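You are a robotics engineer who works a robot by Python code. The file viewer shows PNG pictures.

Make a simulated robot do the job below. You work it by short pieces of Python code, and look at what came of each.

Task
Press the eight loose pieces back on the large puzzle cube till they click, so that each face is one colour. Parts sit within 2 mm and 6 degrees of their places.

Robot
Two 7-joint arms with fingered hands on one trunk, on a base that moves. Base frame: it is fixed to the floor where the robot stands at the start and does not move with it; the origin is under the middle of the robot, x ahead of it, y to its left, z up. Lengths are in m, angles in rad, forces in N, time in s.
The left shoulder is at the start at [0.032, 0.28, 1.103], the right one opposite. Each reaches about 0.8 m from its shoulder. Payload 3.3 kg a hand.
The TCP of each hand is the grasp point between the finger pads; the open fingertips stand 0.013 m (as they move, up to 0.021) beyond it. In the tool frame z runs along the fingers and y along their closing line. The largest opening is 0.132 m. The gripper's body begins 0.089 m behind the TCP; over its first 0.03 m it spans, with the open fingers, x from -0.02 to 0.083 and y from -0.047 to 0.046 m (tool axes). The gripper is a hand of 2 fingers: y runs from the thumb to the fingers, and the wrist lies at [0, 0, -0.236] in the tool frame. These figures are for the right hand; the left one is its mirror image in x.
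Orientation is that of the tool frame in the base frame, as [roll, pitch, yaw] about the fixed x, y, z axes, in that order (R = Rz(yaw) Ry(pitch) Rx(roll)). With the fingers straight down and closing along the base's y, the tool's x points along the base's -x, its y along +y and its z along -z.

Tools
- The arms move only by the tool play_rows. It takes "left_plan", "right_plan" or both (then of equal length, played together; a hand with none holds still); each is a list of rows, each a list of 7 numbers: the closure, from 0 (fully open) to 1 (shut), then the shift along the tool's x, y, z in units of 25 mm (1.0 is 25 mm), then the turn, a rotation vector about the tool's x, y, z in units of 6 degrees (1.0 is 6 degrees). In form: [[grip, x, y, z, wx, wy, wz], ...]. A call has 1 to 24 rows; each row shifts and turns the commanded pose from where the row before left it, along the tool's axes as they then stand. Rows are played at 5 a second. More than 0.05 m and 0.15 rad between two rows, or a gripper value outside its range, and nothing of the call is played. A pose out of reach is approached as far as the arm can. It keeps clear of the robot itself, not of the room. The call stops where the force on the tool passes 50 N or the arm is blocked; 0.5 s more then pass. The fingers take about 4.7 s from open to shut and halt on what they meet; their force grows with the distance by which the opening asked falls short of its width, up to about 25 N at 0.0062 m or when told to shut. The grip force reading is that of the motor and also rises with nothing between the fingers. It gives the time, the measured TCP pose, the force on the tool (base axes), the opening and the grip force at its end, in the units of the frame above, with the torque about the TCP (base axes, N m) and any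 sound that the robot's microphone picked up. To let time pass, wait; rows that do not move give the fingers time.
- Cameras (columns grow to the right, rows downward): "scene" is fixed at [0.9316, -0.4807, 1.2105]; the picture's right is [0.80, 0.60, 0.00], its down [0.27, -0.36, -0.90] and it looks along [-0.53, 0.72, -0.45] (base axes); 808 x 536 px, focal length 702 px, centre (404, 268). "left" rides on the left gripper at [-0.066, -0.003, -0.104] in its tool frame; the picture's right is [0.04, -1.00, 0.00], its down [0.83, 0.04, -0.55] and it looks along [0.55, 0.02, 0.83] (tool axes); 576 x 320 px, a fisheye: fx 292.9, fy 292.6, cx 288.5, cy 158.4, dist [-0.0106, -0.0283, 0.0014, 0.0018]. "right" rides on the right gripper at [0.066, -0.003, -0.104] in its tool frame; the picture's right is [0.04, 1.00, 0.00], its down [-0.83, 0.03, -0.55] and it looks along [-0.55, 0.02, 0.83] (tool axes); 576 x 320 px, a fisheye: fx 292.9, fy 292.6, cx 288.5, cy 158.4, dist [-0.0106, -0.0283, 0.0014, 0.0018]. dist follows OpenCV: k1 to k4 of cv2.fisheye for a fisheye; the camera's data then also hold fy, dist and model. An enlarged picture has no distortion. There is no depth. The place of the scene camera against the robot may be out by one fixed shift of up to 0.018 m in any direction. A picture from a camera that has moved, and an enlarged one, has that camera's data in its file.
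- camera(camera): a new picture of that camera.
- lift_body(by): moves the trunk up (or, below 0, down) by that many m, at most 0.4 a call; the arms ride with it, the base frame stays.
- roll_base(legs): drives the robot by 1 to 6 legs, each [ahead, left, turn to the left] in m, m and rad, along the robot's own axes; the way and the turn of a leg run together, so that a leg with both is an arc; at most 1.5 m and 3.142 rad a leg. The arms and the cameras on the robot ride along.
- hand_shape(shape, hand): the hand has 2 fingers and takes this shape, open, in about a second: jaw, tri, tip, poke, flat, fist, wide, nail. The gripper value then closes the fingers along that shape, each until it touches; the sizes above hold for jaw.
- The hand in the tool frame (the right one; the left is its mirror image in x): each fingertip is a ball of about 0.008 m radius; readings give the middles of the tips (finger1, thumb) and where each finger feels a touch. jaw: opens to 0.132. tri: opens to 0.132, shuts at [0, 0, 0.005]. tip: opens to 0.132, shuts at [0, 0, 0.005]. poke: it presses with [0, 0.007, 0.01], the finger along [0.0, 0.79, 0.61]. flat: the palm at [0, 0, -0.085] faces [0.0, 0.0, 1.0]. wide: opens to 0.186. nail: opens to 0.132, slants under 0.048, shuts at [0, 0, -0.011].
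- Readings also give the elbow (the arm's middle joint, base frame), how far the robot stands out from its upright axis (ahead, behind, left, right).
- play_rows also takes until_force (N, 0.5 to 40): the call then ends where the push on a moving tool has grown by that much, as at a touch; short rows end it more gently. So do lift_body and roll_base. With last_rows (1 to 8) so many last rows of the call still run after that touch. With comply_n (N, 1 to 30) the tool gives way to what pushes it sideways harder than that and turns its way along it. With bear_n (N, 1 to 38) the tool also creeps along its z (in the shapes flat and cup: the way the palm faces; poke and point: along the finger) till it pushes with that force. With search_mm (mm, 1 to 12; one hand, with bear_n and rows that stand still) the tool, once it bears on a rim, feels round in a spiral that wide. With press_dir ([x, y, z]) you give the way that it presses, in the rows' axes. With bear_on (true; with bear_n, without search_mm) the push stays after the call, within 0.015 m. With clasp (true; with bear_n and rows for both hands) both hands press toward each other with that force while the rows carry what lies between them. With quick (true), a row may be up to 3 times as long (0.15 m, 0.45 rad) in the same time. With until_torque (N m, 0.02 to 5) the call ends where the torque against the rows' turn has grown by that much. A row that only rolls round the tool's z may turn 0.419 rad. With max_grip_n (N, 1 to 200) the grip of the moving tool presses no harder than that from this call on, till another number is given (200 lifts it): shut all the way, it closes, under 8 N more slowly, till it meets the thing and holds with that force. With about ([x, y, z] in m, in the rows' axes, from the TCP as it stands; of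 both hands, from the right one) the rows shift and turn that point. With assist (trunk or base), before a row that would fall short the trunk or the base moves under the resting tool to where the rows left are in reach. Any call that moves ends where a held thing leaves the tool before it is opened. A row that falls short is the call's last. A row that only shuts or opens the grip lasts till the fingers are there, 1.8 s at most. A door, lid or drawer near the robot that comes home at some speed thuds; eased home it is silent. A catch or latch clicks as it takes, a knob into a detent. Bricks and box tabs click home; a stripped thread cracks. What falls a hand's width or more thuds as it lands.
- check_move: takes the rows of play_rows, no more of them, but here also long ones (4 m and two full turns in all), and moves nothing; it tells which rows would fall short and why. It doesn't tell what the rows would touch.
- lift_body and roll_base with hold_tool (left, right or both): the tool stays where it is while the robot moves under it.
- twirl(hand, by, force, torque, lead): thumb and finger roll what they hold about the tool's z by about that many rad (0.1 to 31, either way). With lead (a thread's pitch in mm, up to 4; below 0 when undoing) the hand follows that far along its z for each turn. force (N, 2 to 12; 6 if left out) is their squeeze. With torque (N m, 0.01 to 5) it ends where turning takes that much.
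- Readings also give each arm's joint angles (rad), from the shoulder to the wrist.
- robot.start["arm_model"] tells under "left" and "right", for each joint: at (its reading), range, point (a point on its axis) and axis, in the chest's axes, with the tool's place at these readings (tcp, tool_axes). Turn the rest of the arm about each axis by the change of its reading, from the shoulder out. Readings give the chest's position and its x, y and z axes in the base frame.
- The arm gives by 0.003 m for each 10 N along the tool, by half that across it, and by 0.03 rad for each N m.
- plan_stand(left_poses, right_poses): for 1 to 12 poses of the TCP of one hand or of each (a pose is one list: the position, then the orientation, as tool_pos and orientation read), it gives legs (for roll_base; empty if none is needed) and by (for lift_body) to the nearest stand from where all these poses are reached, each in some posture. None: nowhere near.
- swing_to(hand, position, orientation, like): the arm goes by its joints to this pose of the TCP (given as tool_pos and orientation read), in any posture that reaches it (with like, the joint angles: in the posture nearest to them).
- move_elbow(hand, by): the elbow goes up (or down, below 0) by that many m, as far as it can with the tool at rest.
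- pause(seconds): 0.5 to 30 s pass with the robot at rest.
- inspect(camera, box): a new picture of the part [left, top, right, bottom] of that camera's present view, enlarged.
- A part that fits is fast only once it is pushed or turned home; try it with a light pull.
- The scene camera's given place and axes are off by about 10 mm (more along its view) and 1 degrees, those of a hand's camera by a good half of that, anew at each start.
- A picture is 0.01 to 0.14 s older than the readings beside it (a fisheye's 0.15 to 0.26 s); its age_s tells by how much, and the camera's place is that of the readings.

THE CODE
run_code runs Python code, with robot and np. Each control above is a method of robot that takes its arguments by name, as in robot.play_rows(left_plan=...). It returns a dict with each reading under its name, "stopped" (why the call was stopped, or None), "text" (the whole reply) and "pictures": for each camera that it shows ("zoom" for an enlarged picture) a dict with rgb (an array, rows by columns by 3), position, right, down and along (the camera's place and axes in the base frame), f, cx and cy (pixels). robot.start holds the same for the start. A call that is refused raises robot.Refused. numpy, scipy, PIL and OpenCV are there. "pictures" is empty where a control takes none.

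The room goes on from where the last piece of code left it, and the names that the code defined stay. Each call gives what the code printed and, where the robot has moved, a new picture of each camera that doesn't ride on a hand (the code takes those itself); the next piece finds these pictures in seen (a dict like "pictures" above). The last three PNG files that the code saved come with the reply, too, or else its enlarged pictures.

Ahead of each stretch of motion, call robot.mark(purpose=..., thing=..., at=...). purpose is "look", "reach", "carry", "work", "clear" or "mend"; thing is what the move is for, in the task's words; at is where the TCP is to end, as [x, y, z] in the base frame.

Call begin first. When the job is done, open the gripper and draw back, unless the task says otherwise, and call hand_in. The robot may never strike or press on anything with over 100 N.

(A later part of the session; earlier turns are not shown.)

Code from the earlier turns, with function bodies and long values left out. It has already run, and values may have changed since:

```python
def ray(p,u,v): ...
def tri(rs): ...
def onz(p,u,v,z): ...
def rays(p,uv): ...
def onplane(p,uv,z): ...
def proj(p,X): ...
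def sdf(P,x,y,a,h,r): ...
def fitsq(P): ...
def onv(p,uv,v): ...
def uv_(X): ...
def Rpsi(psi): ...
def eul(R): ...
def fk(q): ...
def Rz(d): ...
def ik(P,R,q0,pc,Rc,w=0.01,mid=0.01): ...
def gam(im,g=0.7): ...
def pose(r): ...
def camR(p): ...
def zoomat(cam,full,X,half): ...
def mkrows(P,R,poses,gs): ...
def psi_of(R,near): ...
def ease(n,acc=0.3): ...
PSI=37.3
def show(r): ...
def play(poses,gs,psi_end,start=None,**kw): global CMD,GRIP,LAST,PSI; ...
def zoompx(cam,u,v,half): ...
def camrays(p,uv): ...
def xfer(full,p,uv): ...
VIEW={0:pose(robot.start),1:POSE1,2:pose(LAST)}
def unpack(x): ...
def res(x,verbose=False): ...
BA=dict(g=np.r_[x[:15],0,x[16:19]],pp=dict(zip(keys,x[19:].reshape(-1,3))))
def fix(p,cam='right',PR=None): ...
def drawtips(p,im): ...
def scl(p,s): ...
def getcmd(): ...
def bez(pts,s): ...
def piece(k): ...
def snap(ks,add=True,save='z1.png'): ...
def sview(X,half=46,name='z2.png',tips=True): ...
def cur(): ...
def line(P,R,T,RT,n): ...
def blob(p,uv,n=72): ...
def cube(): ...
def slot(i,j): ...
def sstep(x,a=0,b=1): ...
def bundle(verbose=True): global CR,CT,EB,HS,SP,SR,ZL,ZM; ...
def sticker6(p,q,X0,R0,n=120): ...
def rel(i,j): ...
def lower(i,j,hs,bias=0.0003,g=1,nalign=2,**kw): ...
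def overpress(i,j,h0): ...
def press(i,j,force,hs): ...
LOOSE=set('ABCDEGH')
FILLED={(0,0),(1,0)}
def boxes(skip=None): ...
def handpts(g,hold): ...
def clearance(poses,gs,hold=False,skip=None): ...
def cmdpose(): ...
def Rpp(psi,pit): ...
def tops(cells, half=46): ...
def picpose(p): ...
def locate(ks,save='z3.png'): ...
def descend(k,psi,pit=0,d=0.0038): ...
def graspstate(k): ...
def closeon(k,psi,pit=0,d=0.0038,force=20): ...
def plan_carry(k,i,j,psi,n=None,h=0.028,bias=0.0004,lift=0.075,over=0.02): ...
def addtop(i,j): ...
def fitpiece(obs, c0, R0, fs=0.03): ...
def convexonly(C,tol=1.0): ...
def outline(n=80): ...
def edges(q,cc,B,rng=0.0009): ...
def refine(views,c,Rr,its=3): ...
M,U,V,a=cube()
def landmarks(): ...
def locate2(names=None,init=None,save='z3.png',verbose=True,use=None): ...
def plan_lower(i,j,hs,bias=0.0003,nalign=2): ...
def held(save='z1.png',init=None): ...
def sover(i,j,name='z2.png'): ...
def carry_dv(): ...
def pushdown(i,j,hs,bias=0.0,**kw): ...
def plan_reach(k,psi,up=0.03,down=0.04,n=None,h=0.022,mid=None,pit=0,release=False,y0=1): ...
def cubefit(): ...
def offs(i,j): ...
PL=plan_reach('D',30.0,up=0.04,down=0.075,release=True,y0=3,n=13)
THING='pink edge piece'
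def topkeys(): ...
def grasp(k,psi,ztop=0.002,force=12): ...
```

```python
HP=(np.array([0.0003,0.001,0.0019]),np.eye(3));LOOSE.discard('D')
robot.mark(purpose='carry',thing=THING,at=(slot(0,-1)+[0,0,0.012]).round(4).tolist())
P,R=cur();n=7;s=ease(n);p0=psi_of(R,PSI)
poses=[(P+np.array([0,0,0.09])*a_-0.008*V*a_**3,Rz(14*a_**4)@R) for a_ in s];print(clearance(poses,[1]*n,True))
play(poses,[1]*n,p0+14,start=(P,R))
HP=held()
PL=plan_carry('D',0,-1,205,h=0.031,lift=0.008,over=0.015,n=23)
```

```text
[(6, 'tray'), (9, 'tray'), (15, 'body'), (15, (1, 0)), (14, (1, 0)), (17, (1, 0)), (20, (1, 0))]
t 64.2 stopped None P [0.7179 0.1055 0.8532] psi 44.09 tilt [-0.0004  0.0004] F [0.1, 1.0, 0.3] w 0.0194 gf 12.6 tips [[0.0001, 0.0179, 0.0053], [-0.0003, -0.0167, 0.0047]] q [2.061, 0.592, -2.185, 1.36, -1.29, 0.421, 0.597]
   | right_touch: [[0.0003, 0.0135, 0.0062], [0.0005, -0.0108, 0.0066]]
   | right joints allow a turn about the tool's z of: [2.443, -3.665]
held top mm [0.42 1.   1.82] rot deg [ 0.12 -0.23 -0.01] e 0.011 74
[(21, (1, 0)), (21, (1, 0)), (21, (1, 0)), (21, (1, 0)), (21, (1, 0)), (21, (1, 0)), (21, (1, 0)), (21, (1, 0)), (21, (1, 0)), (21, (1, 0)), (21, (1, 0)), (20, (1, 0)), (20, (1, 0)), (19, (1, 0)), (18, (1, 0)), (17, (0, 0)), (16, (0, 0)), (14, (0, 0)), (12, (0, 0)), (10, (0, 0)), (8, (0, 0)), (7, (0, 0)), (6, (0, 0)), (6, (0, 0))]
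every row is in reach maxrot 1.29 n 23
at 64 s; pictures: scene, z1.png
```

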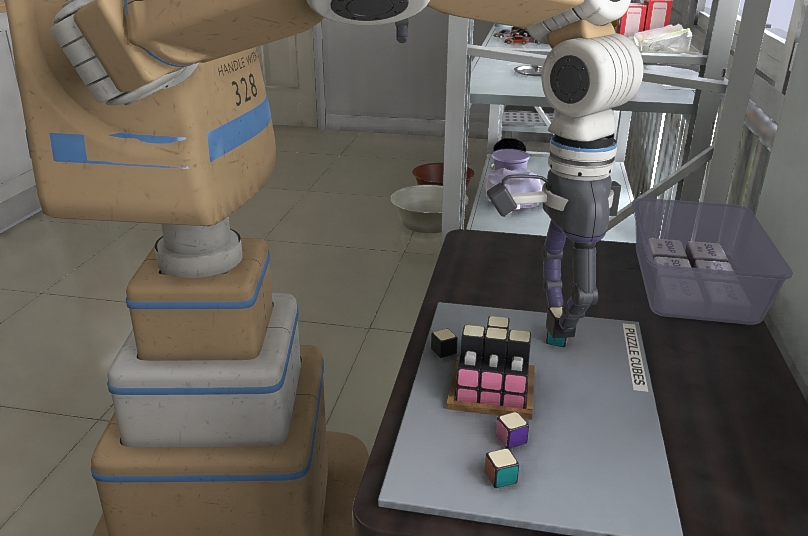

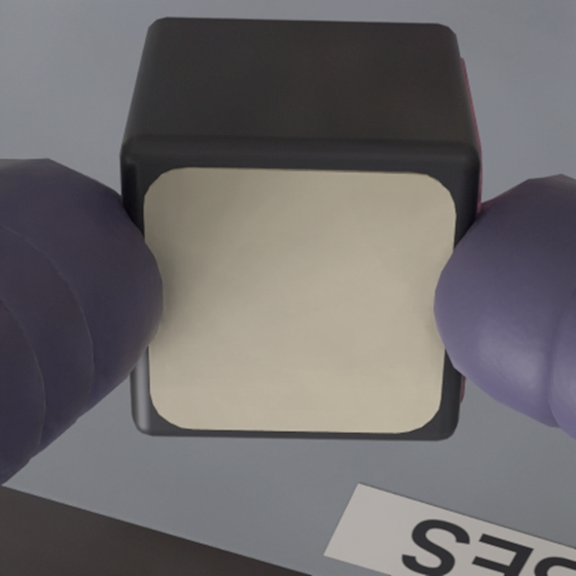

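```python
held_raw=held
HB=np.array([0.0003,0,-0.0004])
def held(save='z1.png',init=None):
    c,Rr=held_raw(save,None if init is None else (init[0]-HB,init[1]));return c+HB,Rr
r=play(*PL);print(CMD[0])
locate(sorted(LOOSE)+topkeys(),save=None);locate2();HP=held(init=HP);rel(0,-1);sover(0,-1)
```

```text
t 69.1 stopped None P [0.6622 0.0689 0.8401] psi 204.47 tilt [0.0066 0.0024] F [0.5, -1.0, -0.6] w 0.0194 gf 11.6 tips [[0.0001, 0.0179, 0.0053], [-0.0003, -0.0167, 0.0047]] q [2.171, 0.764, -2.246, 1.812, -1.206, 0.297, -1.95]
   | right_touch: [[0.0005, 0.013, 0.0062], [-0.0007, -0.0115, 0.0058]]
   | right joints allow a turn about the tool's z of: [4.887, -1.047]
[0.6611045  0.06876267 0.84147297]
A d [-24.91 -13.16] yaw 51.25 h 31.67 e 1.58 False
B out; E d [2.41 2.67] yaw 60.04 h 10.49 e 0.01 True
G d [3.23 3.12] yaw 54.4 h 10.48 e 0.02 True
M-10 d [8.85 1.82] yaw 54.45 h 11.36 e 2.35 False
M00 d [2.1  1.97] yaw 24.05 h 10.1 e 1.71 False
M01 d [1.37 1.36] yaw 25.66 h 10.51 e 0.02 True
M10 d [1.5  1.86] yaw 24.88 h 10.5 e 0.01 True
dv [ -1.95  -1.63   0.31  -1.83  -0.94 -14.43] rms 0.25
dv [ -1.92  -1.65   0.34  -1.8   -0.09 -14.06] [('E', 80, 0.06), ('G', 80, 0.02), ((0, 0), 59, 0.02), ((0, 1), 80, 0.02), ((1, 0), 80, 0.04)]
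held top mm [0.44 1.   1.83] rot deg [ 0.17 -0.53  0.01] e 0.012 78
top-slot [-1.06 -1.44 30.36] bottom [-1.13 -1.42  5.36] yaw -0.88
at 69 s; pictures: scene, z3.png, z1.png, z2.png
```

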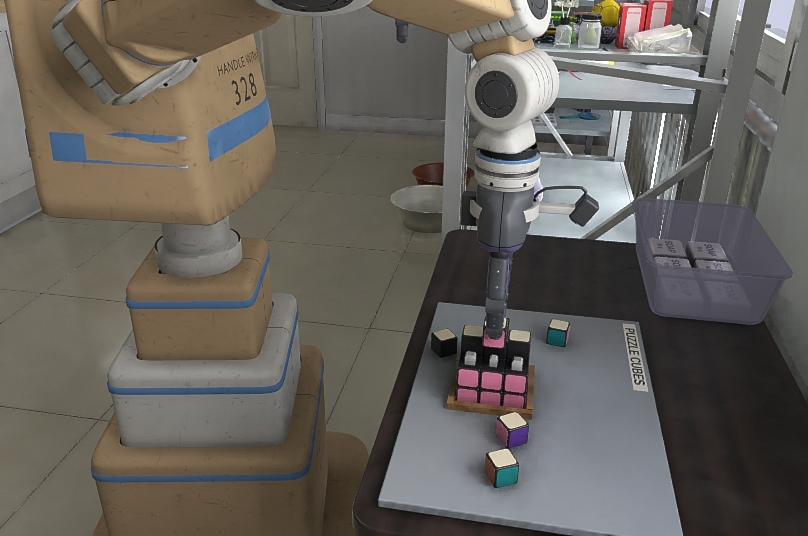

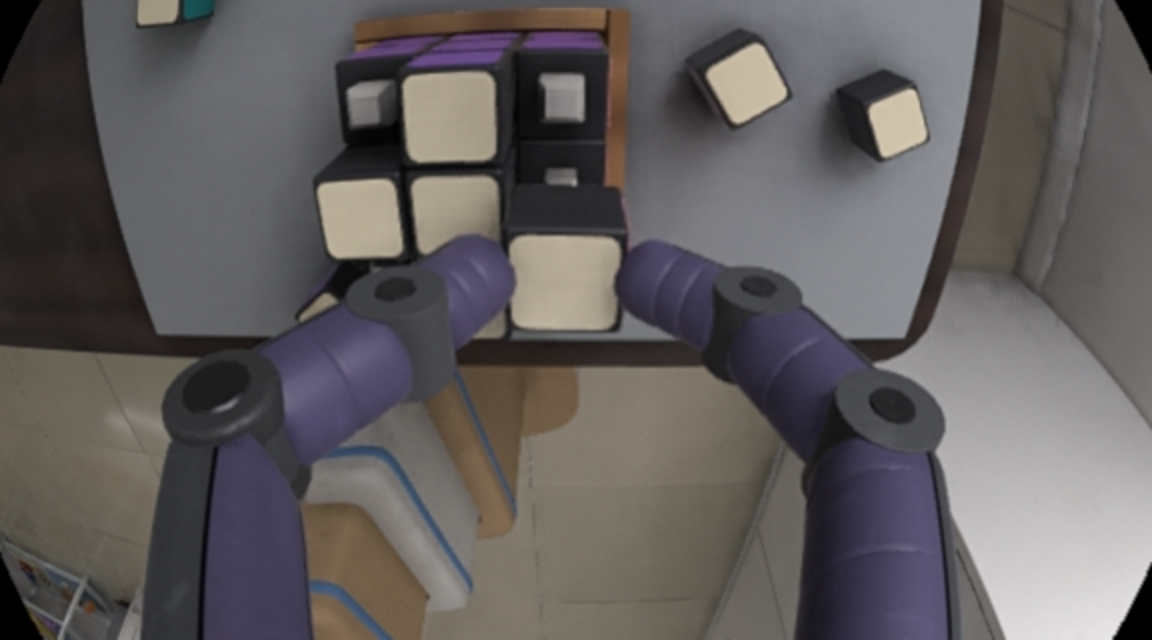

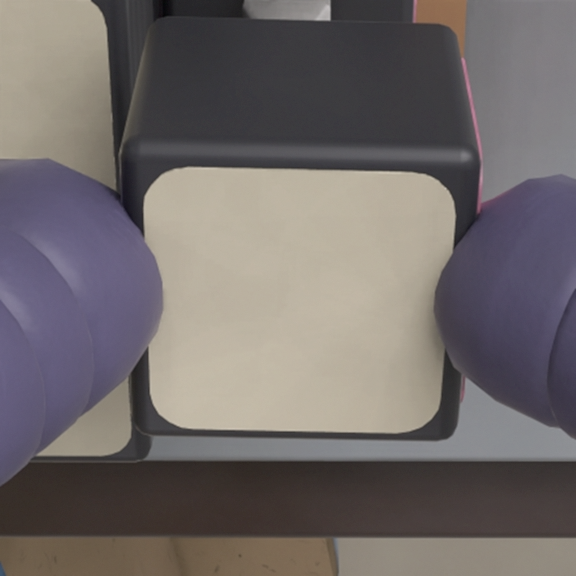

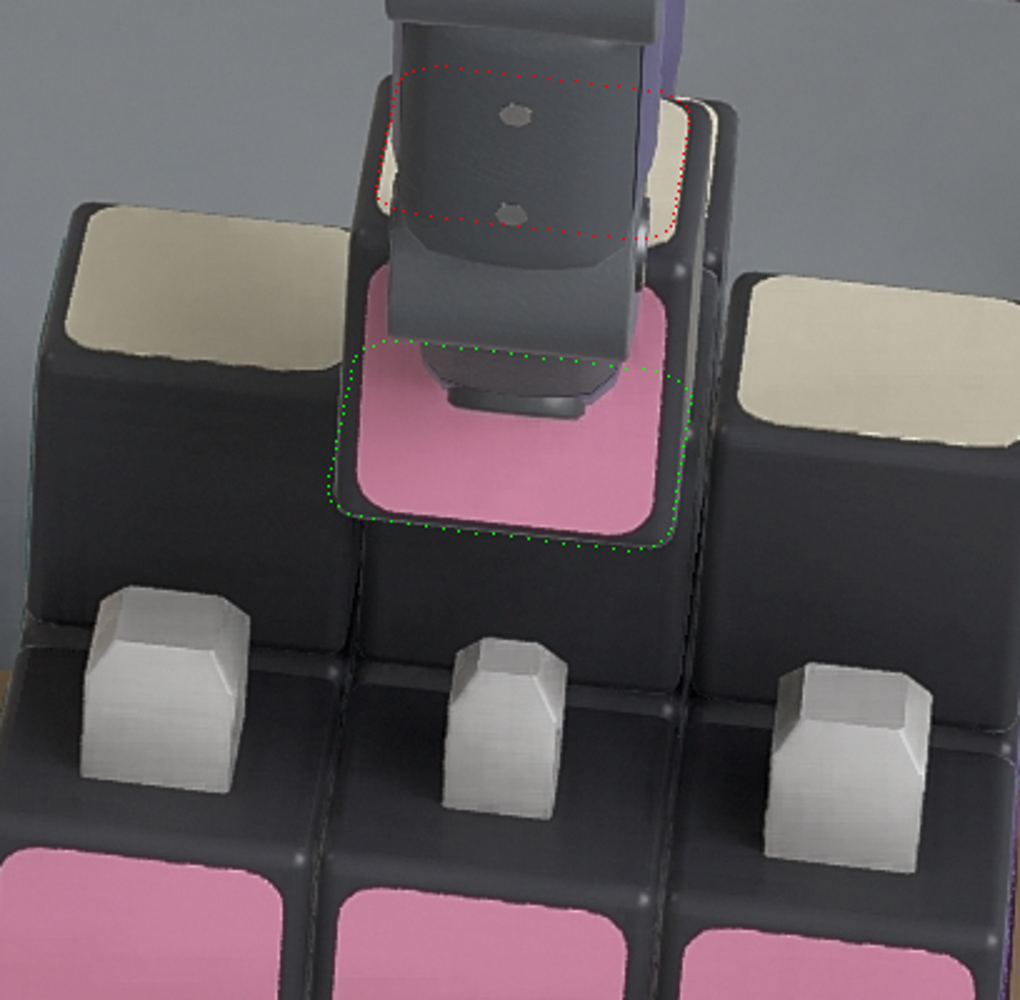

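```python
PL=plan_lower(0,-1,[27,22,17,14,14,14],bias=0.0004,nalign=1)
play(*PL);locate2(init=CMD);HP=held(init=HP);o=offs(0,-1);sover(0,-1);print(cur()[0][2]-ZM)
```

```text
t 70.4 stopped None P [0.6615 0.0685 0.8239] psi 205.32 tilt [0.0052 0.0031] F [0.2, -0.8, -0.2] w 0.0194 gf 12.1 tips [[0.0001, 0.0179, 0.0053], [-0.0003, -0.0167, 0.0047]] q [2.131, 0.764, -2.251, 1.806, -1.176, 0.265, -1.96]
   | right_mean force: [0.27, -0.57, -0.03]
   | right_touch: [[-0.0004, 0.013, 0.0055], [0.0, -0.0116, 0.0065]]
   | right joints allow a turn about the tool's z of: [5.061, -1.047]
dv [-1.56 -0.35  0.3   0.19 -2.19 -0.67] [('E', 80, 0.04), ('G', 80, 0.02), ((0, 0), 41, 0.04), ((0, 1), 69, 0.02), ((1, 0), 80, 0.04)]
held top mm [0.44 1.   1.84] rot deg [ 0.16 -0.53  0.01] e 0.016 77
top-slot [-0.98 -0.45 14.11] bottom [ -1.01  -0.39 -10.89] yaw 0.75
0.015538674611404013
at 70 s; pictures: scene, z3.png, z1.png, z2.png
```

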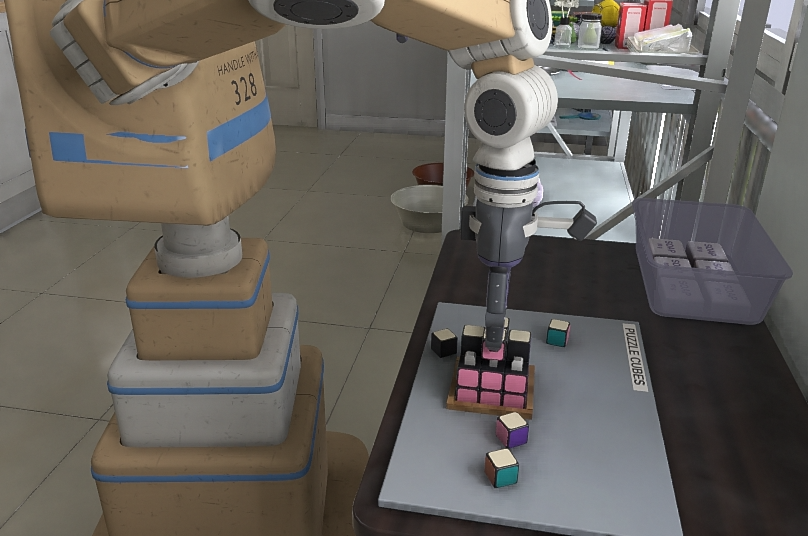

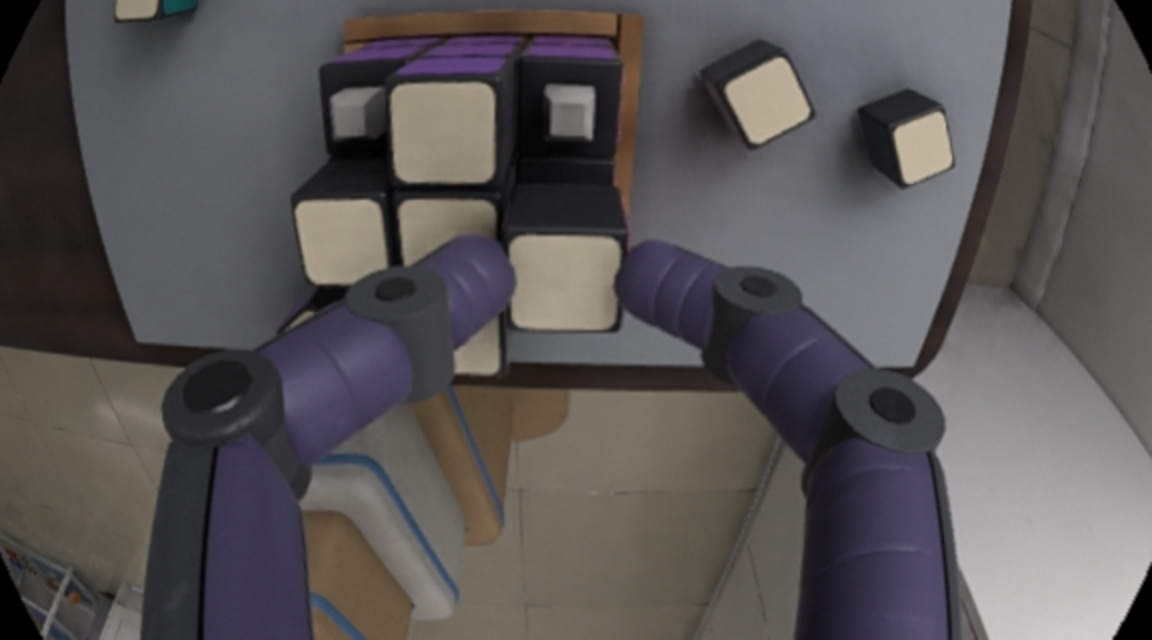

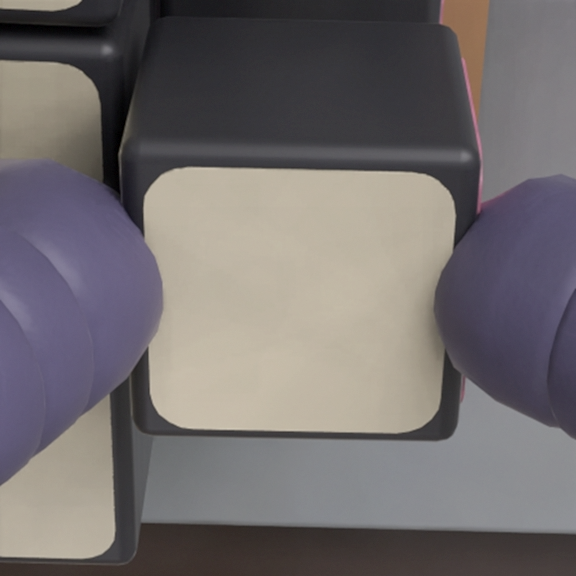

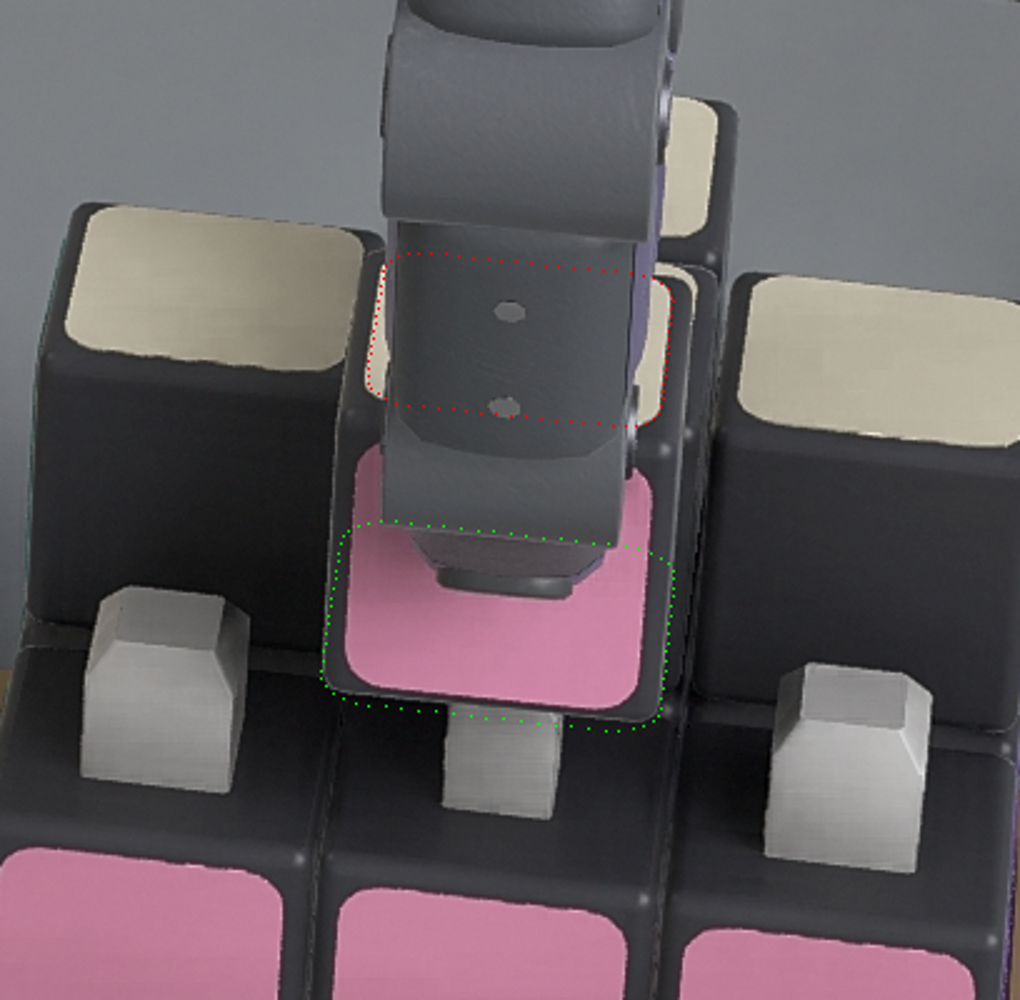

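```python
def overpress(i,j):
    P,R=cur();S=slot(i,j);zt=ZM+0.019
    zs=[P[2],P[2]+0.002,max(P[2]+0.004,zt-0.002),zt,zt,zt,zt];gs=[0.765,0.765,0.79,0.845,0.9,0.955,1.0];poses=[]
    for n,z in enumerate(zs):
        p=P+(S-P)*(0 if n<2 else min(1,(n-1)/2));p[2]=z;poses.append((p,R))
    return poses,gs,PSI,(P,R)
PL=plan_lower(0,-1,[13,11.3,11.3,11.3],bias=0.0001,nalign=1)
play(*PL);locate2(init=CMD,save=None);HP=held(None,init=HP);o=offs(0,-1);sover(0,-1,'z1.png');print(cur()[0][2]-ZM)
def letgo(i,j):
    P,R=cur();play([(P,R),(P+[0,0,0.003],R),(P+[0,0,0.006],R)],[0.765]*3,PSI,start=(P,R))
    sview(slot(i,j),tips=False);locate2(init=CMD)
if np.abs(o).max()<0.001:
    letgo(0,-1)
```

```text
t 71.3 stopped None P [0.6628 0.0721 0.8213] psi 204.81 tilt [ 0.0082 -0.0035] F [0.3, 0.1, -0.1] w 0.0194 gf 12.0 tips [[0.0001, 0.0179, 0.0053], [-0.0003, -0.0167, 0.0047]] q [2.121, 0.752, -2.251, 1.796, -1.176, 0.26, -1.951]
   | right_mean force: [0.12, -0.18, -0.54]
   | right_touch: [[0.0003, 0.0132, 0.0062], [0.0001, -0.0109, 0.0056]]
   | right joints allow a turn about the tool's z of: [4.887, -1.047]
dv [-1.73 -2.86  0.69  0.05 -3.66 -1.37] [('E', 80, 0.02), ('G', 80, 0.02), ((-1, 0), 33, 0.01), ((0, 0), 36, 0.04), ((0, 1), 63, 0.02), ((1, 0), 80, 0.04)]
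held top mm [0.44 0.99 1.84] rot deg [ 0.13 -0.53  0.  ] e 0.014 78
top-slot [ 0.5   0.05 11.91] bottom [  0.5   -0.1  -13.09] yaw 0.2
0.013328468642404001
t 72.9 stopped None P [0.6624 0.0705 0.8263] psi 204.81 tilt [ 0.0082 -0.0035] F [-0.5, 0.8, -0.8] w 0.0307 gf 0.0 tips [[-0.0003, 0.0236, 0.0046], [-0.0002, -0.0246, 0.0059]] q [2.133, 0.752, -2.248, 1.798, -1.187, 0.271, -1.951]
   | right joints allow a turn about the tool's z of: [4.887, -1.047]
dv [-1.43 -1.63 -0.37  0.55 -4.09 -0.77] [('E', 80, 0.03), ('G', 80, 0.01), ((-1, 0), 53, 0.02), ((0, 0), 53, 0.02), ((0, 1), 57, 0.03), ((1, 0), 80, 0.04)]
at 73 s; pictures: scene, z1.png, z2.png, z3.png
```

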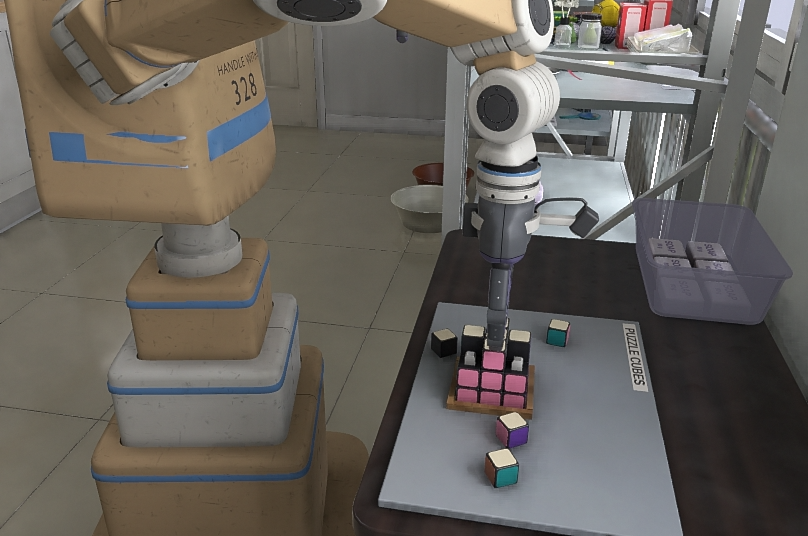

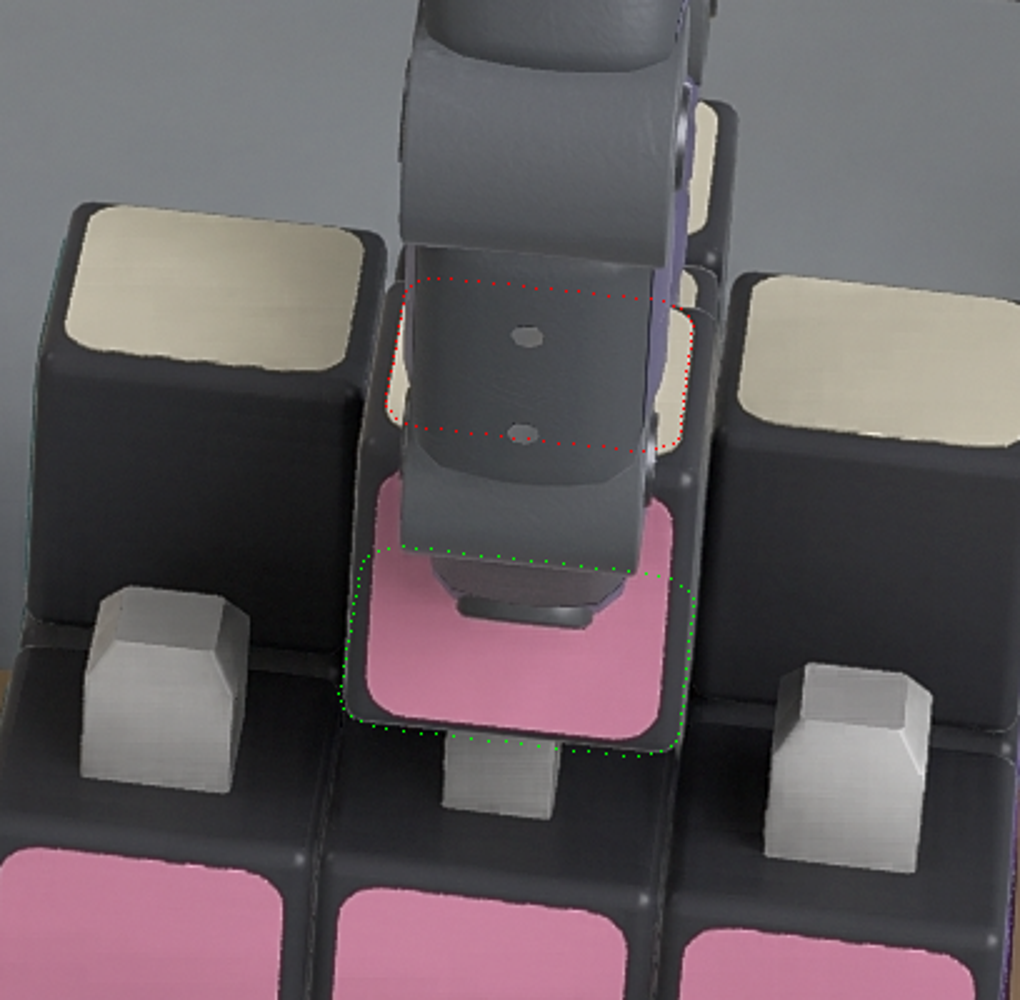

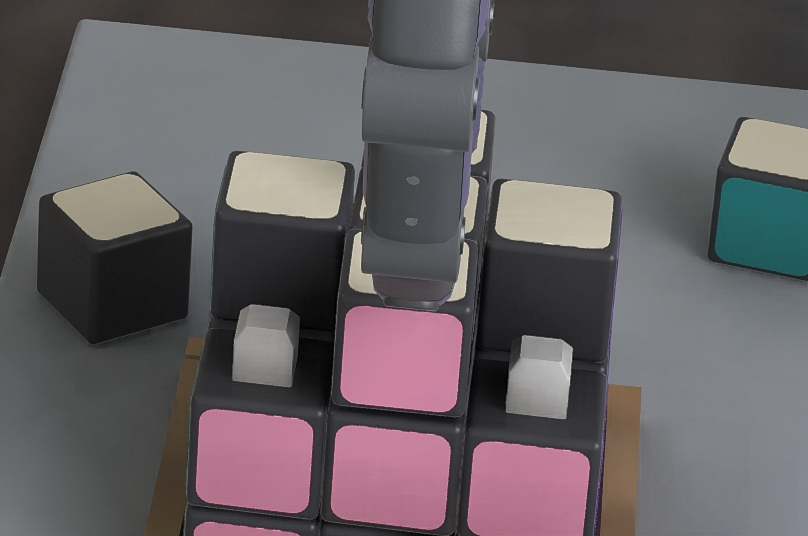

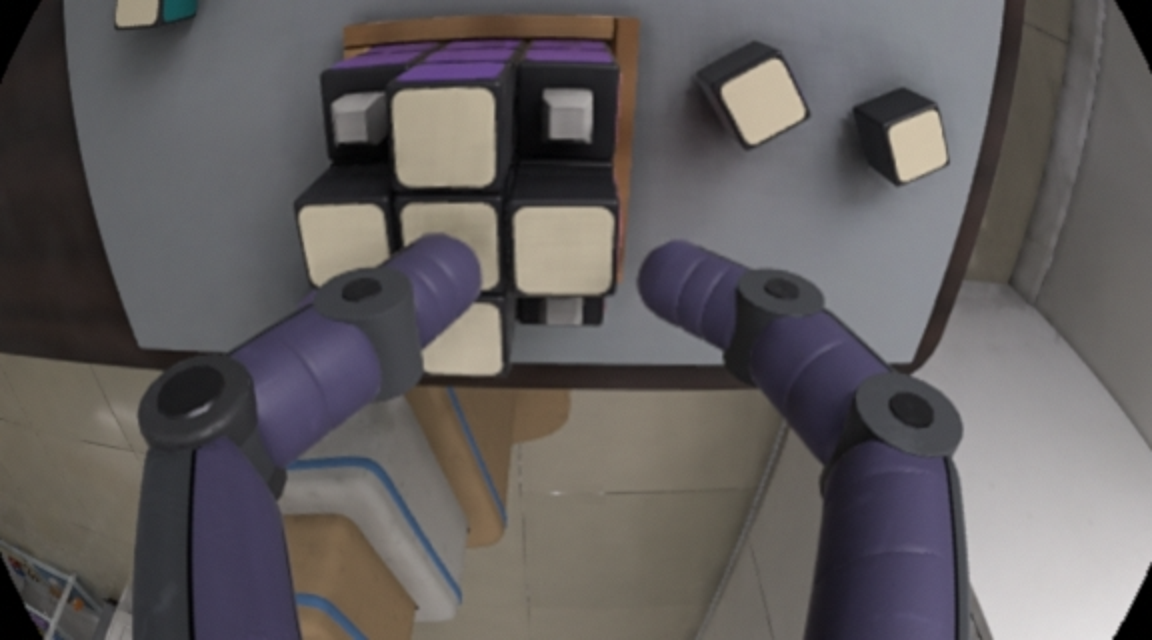

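```python
def shutpress(i,j,force=15):
    P,R=cur();S=slot(i,j)
    robot.mark(purpose='work',thing=THING,at=(S+[0,0,0.011]).round(4).tolist())
    poses=[(P,R)]+[(S+[0,0,0.013+h*1e-3],R) for h in [2.5,0.5,-1,-2.5,-4,-5.5,-7,-8.5]]
    return play(poses,[1]*len(poses),PSI,start=(P,R),until_force=force)
r=shutpress(0,-1);_=sview(slot(0,-1),tips=False)
FILLED.add((0,-1))
PL=plan_reach('E',149.24,up=0.015,down=0.06,y0=1,n=13)
```

```text
t 75.9 stopped None P [0.6639 0.0724 0.8208] psi 204.81 tilt [ 0.0109 -0.0022] F [-1.1, -1.0, 12.9] w 0.0003 gf 11.8 tips [[0.0, 0.0076, 0.005], [-0.0002, -0.0035, 0.0038]] q [2.112, 0.752, -2.251, 1.787, -1.173, 0.257, -1.958]
   | right joints allow a turn about the tool's z of: [5.061, -1.047]
   | heard: snap
[(-5, (0, -1)), (0, (0, -1)), (4, (0, -1)), (6, (0, -1)), (8, (0, -1)), (10, (0, -1)), (15, (0, -1)), (20, ('peg', 1, -1)), (20, 'body'), (20, 'body'), (19, 'E'), (15, 'E'), (13, 'E'), (13, 'E')]
at grasp [(14, 'tray')]
every row is in reach maxrot 1.01 n 14
at 76 s; pictures: scene, z2.png
```

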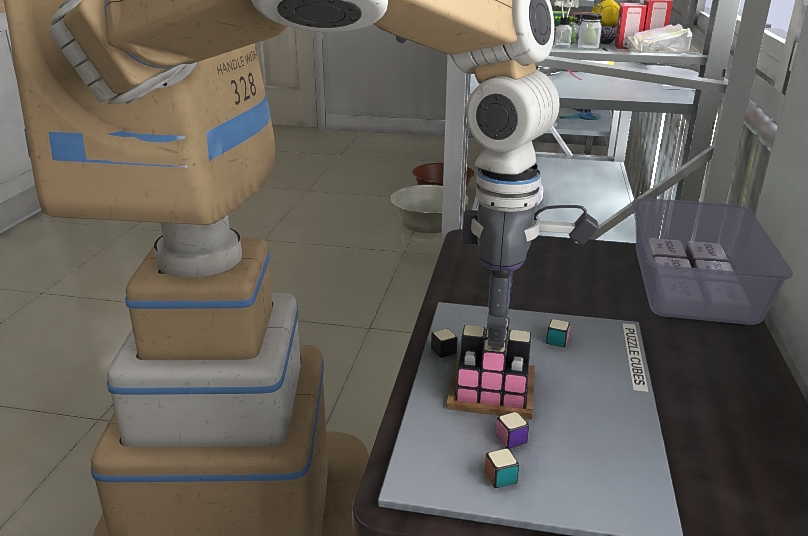

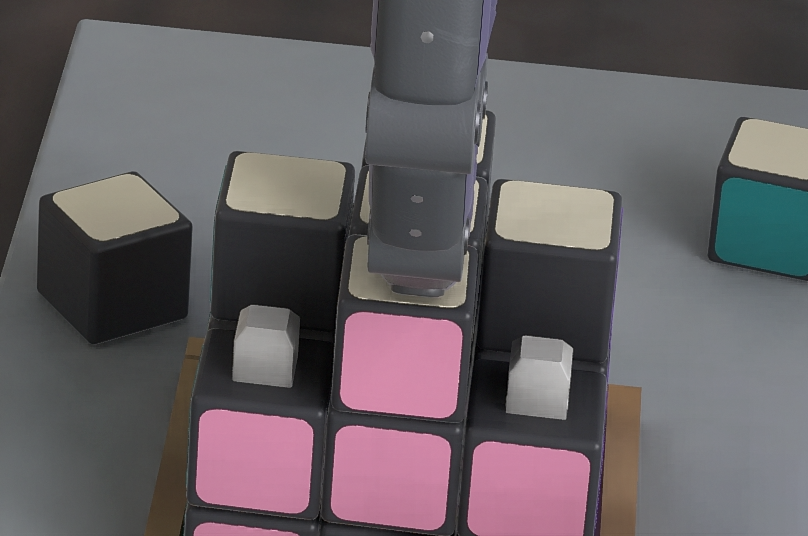

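```python
THING='pink and purple corner piece'
def delay(PL,m=2):
    gs=np.r_[[PL[1][0]]*m,PL[1][:-m]];return PL[0],gs,PL[2],PL[3]
PL=delay(plan_reach('E',149.24,up=0.03,down=0.06,y0=2,n=13),1)
robot.mark(purpose='reach',thing=THING,at=piece('E').round(4).tolist())
r=play(*PL);print(CMD[0])
cubefit();tops(sorted(FILLED))
locate(['E']+topkeys());graspstate('E');locate2();graspstate('E')
```

```text
[(-5, (0, -1)), (1, (0, -1)), (10, (0, 0)), (17, (0, -1)), (18, (0, -1)), (17, (0, -1)), (17, (0, -1)), (21, (0, -1)), (21, 'body'), (20, 'body'), (20, 'E'), (15, 'E'), (13, 'E'), (13, 'E')]
at grasp [(14, 'tray')]
every row is in reach maxrot 1.11 n 14
t 79.0 stopped None P [0.7099 0.0254 0.7816] psi 149.06 tilt [-0.0034  0.0002] F [-0.8, 0.1, 0.2] w 0.0363 gf 0.0 tips [[0.0006, 0.0265, 0.0044], [0.0001, -0.027, 0.005]] q [1.957, 0.873, -2.196, 1.581, -1.197, 0.204, -1.272]
   | right joints allow a turn about the tool's z of: [4.363, -1.745]
[0.70966431 0.0268489  0.78066766]
cube shift [-0.    0.05  0.08] [((-1, 0), 59, 0.06), ((0, -1), 34, 0.11), ((1, 0), 62, 0.06), ('pi0', 60, 0.09), ('pi1', 79, 0.06)]
(-1, 0) du -1.00 dv -0.05 (or dz -0.03) yaw -0.28 h 10.50 e 0.66
(0, -1) du -34.90 dv -18.45 (or dz -11.73) yaw -9.77 h 33.54 e 3.92
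(0, 0) du 8.17 dv 45.06 (or dz 27.56) yaw 31.62 h 37.82 e 2.72
(0, 1) du 18.32 dv 22.99 (or dz 13.55) yaw -1.11 h 41.68 e 14.44
(1, 0) du 0.30 dv -0.39 (or dz -0.24) yaw -0.09 h 10.23 e 1.13
E d [1.3  0.84] yaw 59.25 h 10.63 e 0.02 True
M-10 out; M0-1 d [0.02 1.68] yaw 26.06 h 10.86 e 0.08 True
M00 out; M01 out; M10 d [0.23 2.43] yaw 24.21 h 10.87 e 0.08 True
dv [-1.76 -0.48 -0.82 -4.48 -5.57 -0.87] rms 0.29
piece top in tool [ 0.23 -2.5  22.11]
dv [-1.8  -0.46 -1.2   2.03 -1.53 -1.53] [('E', 80, 0.06), ('G', 80, 0.02), ((0, -1), 80, 0.12), ((0, 0), 80, 0.09), ((1, 0), 80, 0.07), ('pi-1', 80, 0.05), ('pi0', 80, 0.07), ('pi1', 80, 0.06)]
piece top in tool [ 0.42 -2.42 21.73]
at 79 s; pictures: scene, z2.png, z3.png
```

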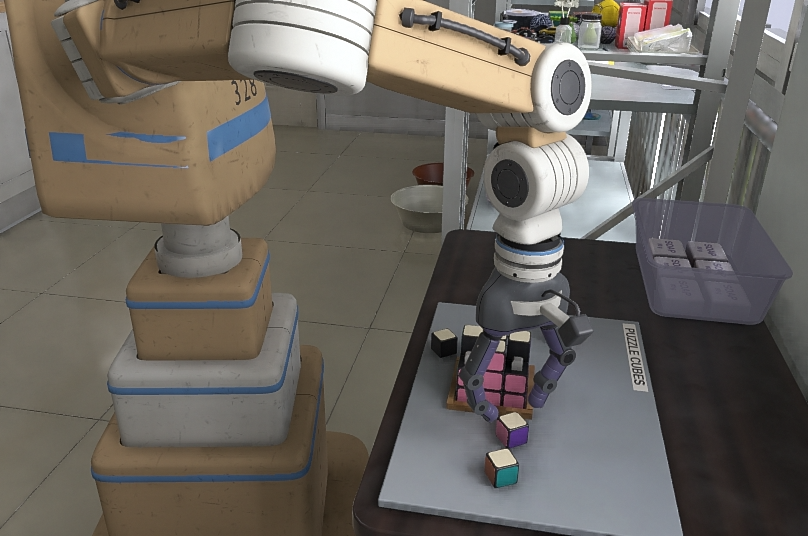

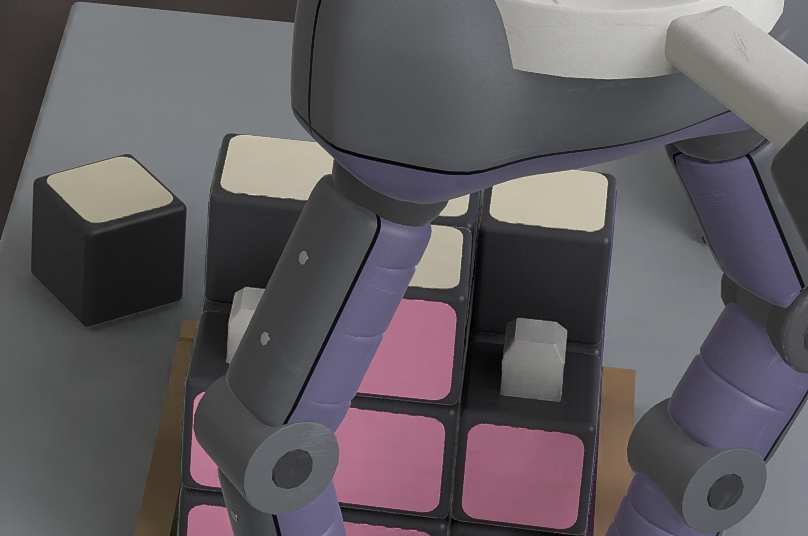

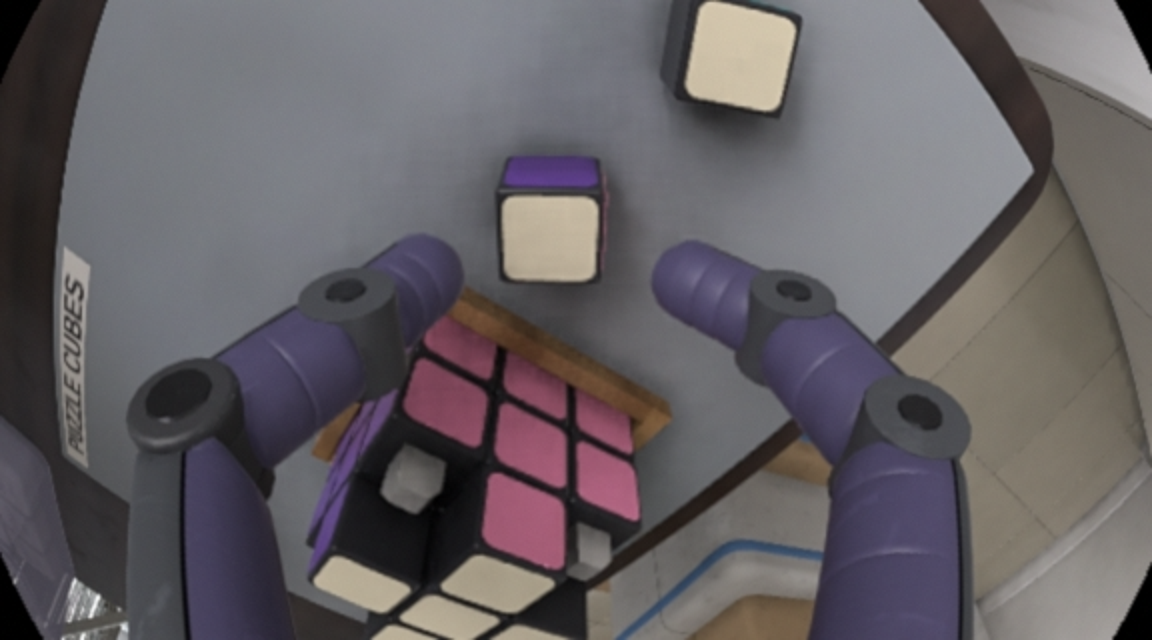

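```python
BA['dv'][max(VIEW)][:3]*=0.7
grasp('E',149.24,ztop=0.0018);HP=held()
PL=plan_carry('E',1,-1,205,h=0.031,lift=0.11,over=0.02,n=14,bias=0.0006)
```

```text
t 80.4 stopped None P [0.7114 0.0274 0.7599] psi 149.17 tilt [-0.0034  0.0002] F [-0.3, -0.2, -0.3] w 0.0313 gf 0.1 tips [[-0.0001, 0.0234, 0.0051], [-0.0003, -0.0255, 0.0048]] q [1.897, 0.859, -2.197, 1.552, -1.15, 0.182, -1.278]
   | right_mean force: [0.25, 0.24, 0.22]
   | right joints allow a turn about the tool's z of: [4.363, -1.745]
dv [-1.85 -0.38 -0.84  1.49 -0.91 -3.22] [('E', 80, 0.05), ('G', 80, 0.03), ('pi-1', 80, 0.03), ('pi0', 80, 0.04), ('pi1', 80, 0.06)]
piece top in tool [0.19 0.09 0.39]
t 81.8 stopped None P [0.7104 0.0282 0.7608] psi 149.06 tilt [-0.0034  0.0002] F [-0.2, -0.7, -0.1] w 0.0209 gf 12.3 tips [[0.0005, 0.0175, 0.0041], [0.0003, -0.0174, 0.0035]] q [1.901, 0.859, -2.197, 1.553, -1.155, 0.183, -1.278]
   | right_mean force: [0.15, 0.39, 0.14]
   | right_touch: [[-0.0002, 0.0121, 0.0058], [-0.0001, -0.0107, 0.005]]
   | right joints allow a turn about the tool's z of: [4.363, -1.745]
held top mm [0.17 0.59 1.8 ] rot deg [ 1.5  -0.28 -0.06] e 0.013 80
[(17, 'tray'), (18, 'body'), (17, 'body'), (19, 'body'), (22, 'body'), (24, 'body'), (23, (0, -1)), (19, (0, -1)), (20, (0, -1)), (22, (0, -1)), (20, (0, -1)), (14, (0, -1)), (8, (0, -1)), (6, (0, -1)), (6, (0, -1))]
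every row is in reach maxrot 0.85 n 14
at 82 s; pictures: scene, z1.png
```

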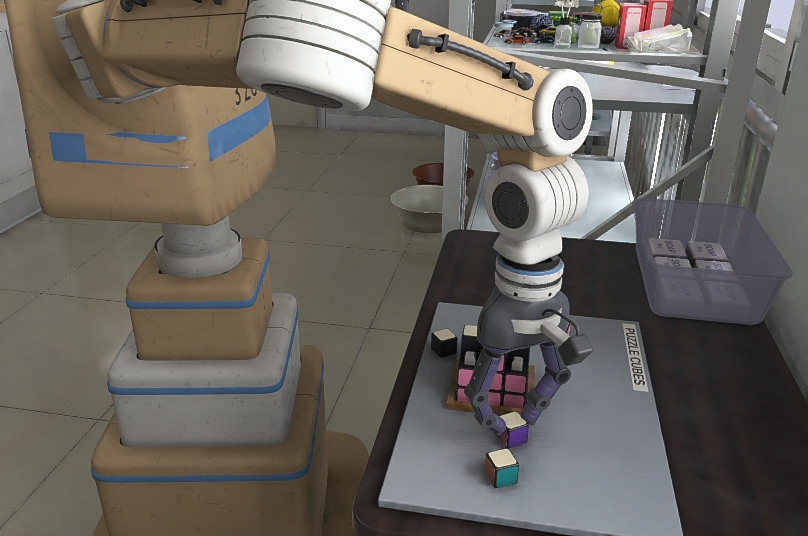

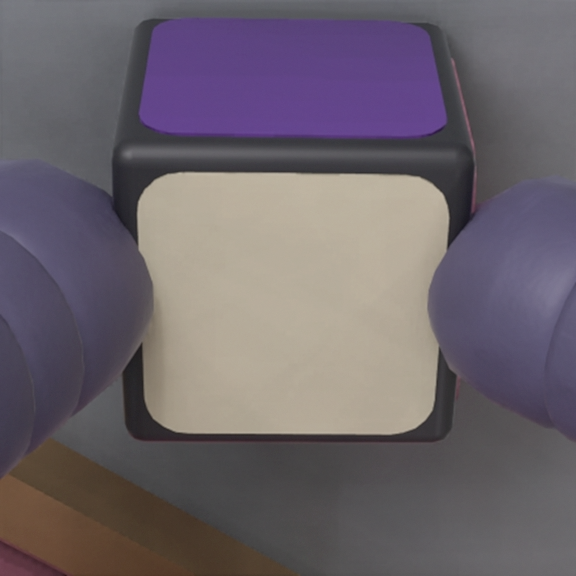

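```python
def still(PL,m=1): return PL[0]+[PL[0][-1]]*m,list(PL[1])+[PL[1][-1]]*m,PL[2],PL[3]
LOOSE.discard('E')
robot.mark(purpose='carry',thing=THING,at=(slot(1,-1)+[0,0,0.012]).round(4).tolist())
r=play(*still(PL));print(CMD[0])
locate(sorted(LOOSE)+topkeys(),save=None);locate2();HP=held(init=HP);rel(1,-1);sover(1,-1)
```

```text
t 85.1 stopped None P [0.6843 0.0772 0.8412] psi 204.92 tilt [ 0.0113 -0.0219] F [0.3, 0.0, -0.2] w 0.0208 gf 12.6 tips [[0.0005, 0.0175, 0.0041], [0.0003, -0.0174, 0.0035]] q [2.108, 0.71, -2.196, 1.655, -1.262, 0.312, -2.047]
   | right_mean force: [0.18, 0.04, -0.41]
   | right_touch: [[0.0003, 0.0131, 0.0065], [-0.0001, -0.0113, 0.0056]]
   | right joints allow a turn about the tool's z of: [5.061, -1.047]
[0.68464511 0.07894993 0.84104333]
A d [-3.8  -0.05] yaw 26.21 h 28.85 e 4.66 False
B d [0.36 1.47] yaw 13.93 h 10.62 e 0.04 True
G d [ 0.64 -0.02] yaw 53.67 h 10.58 e 0.03 True
M-10 d [-0.08 -0.26] yaw 26.26 h 10.12 e 2.02 False
M0-1 d [ 6.78 -0.11] yaw 24.97 h 13.76 e 0.49 False
M00 d [ 7.23 -0.52] yaw 56.44 h 11.65 e 2.42 False
M01 d [ 2.89 -3.39] yaw 88.5 h 15.3 e 5.19 False
M10 d [0.93 0.87] yaw 23.4 h 10.32 e 1.47 False
dv [-0.93 -0.54 -1.03 -0.87 -2.42  0.55] rms 0.14
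dv [-1.37 -0.55 -1.03 -1.47 -3.45  3.68] [('B', 60, 0.1), ('G', 80, 0.05), ((-1, 0), 54, 0.2), ((0, 1), 30, 0.15), ((1, 0), 62, 0.07), ('pu-1', 80, 0.04), ('pu0', 80, 0.03)]
held top mm [0.17 0.67 1.85] rot deg [ 1.81 -0.32  0.  ] e 0.009 76
top-slot [-1.92 -2.06 30.09] bottom [-1.98 -1.95  5.09] yaw 0.52
at 85 s; pictures: scene, z3.png, z1.png, z2.png
```

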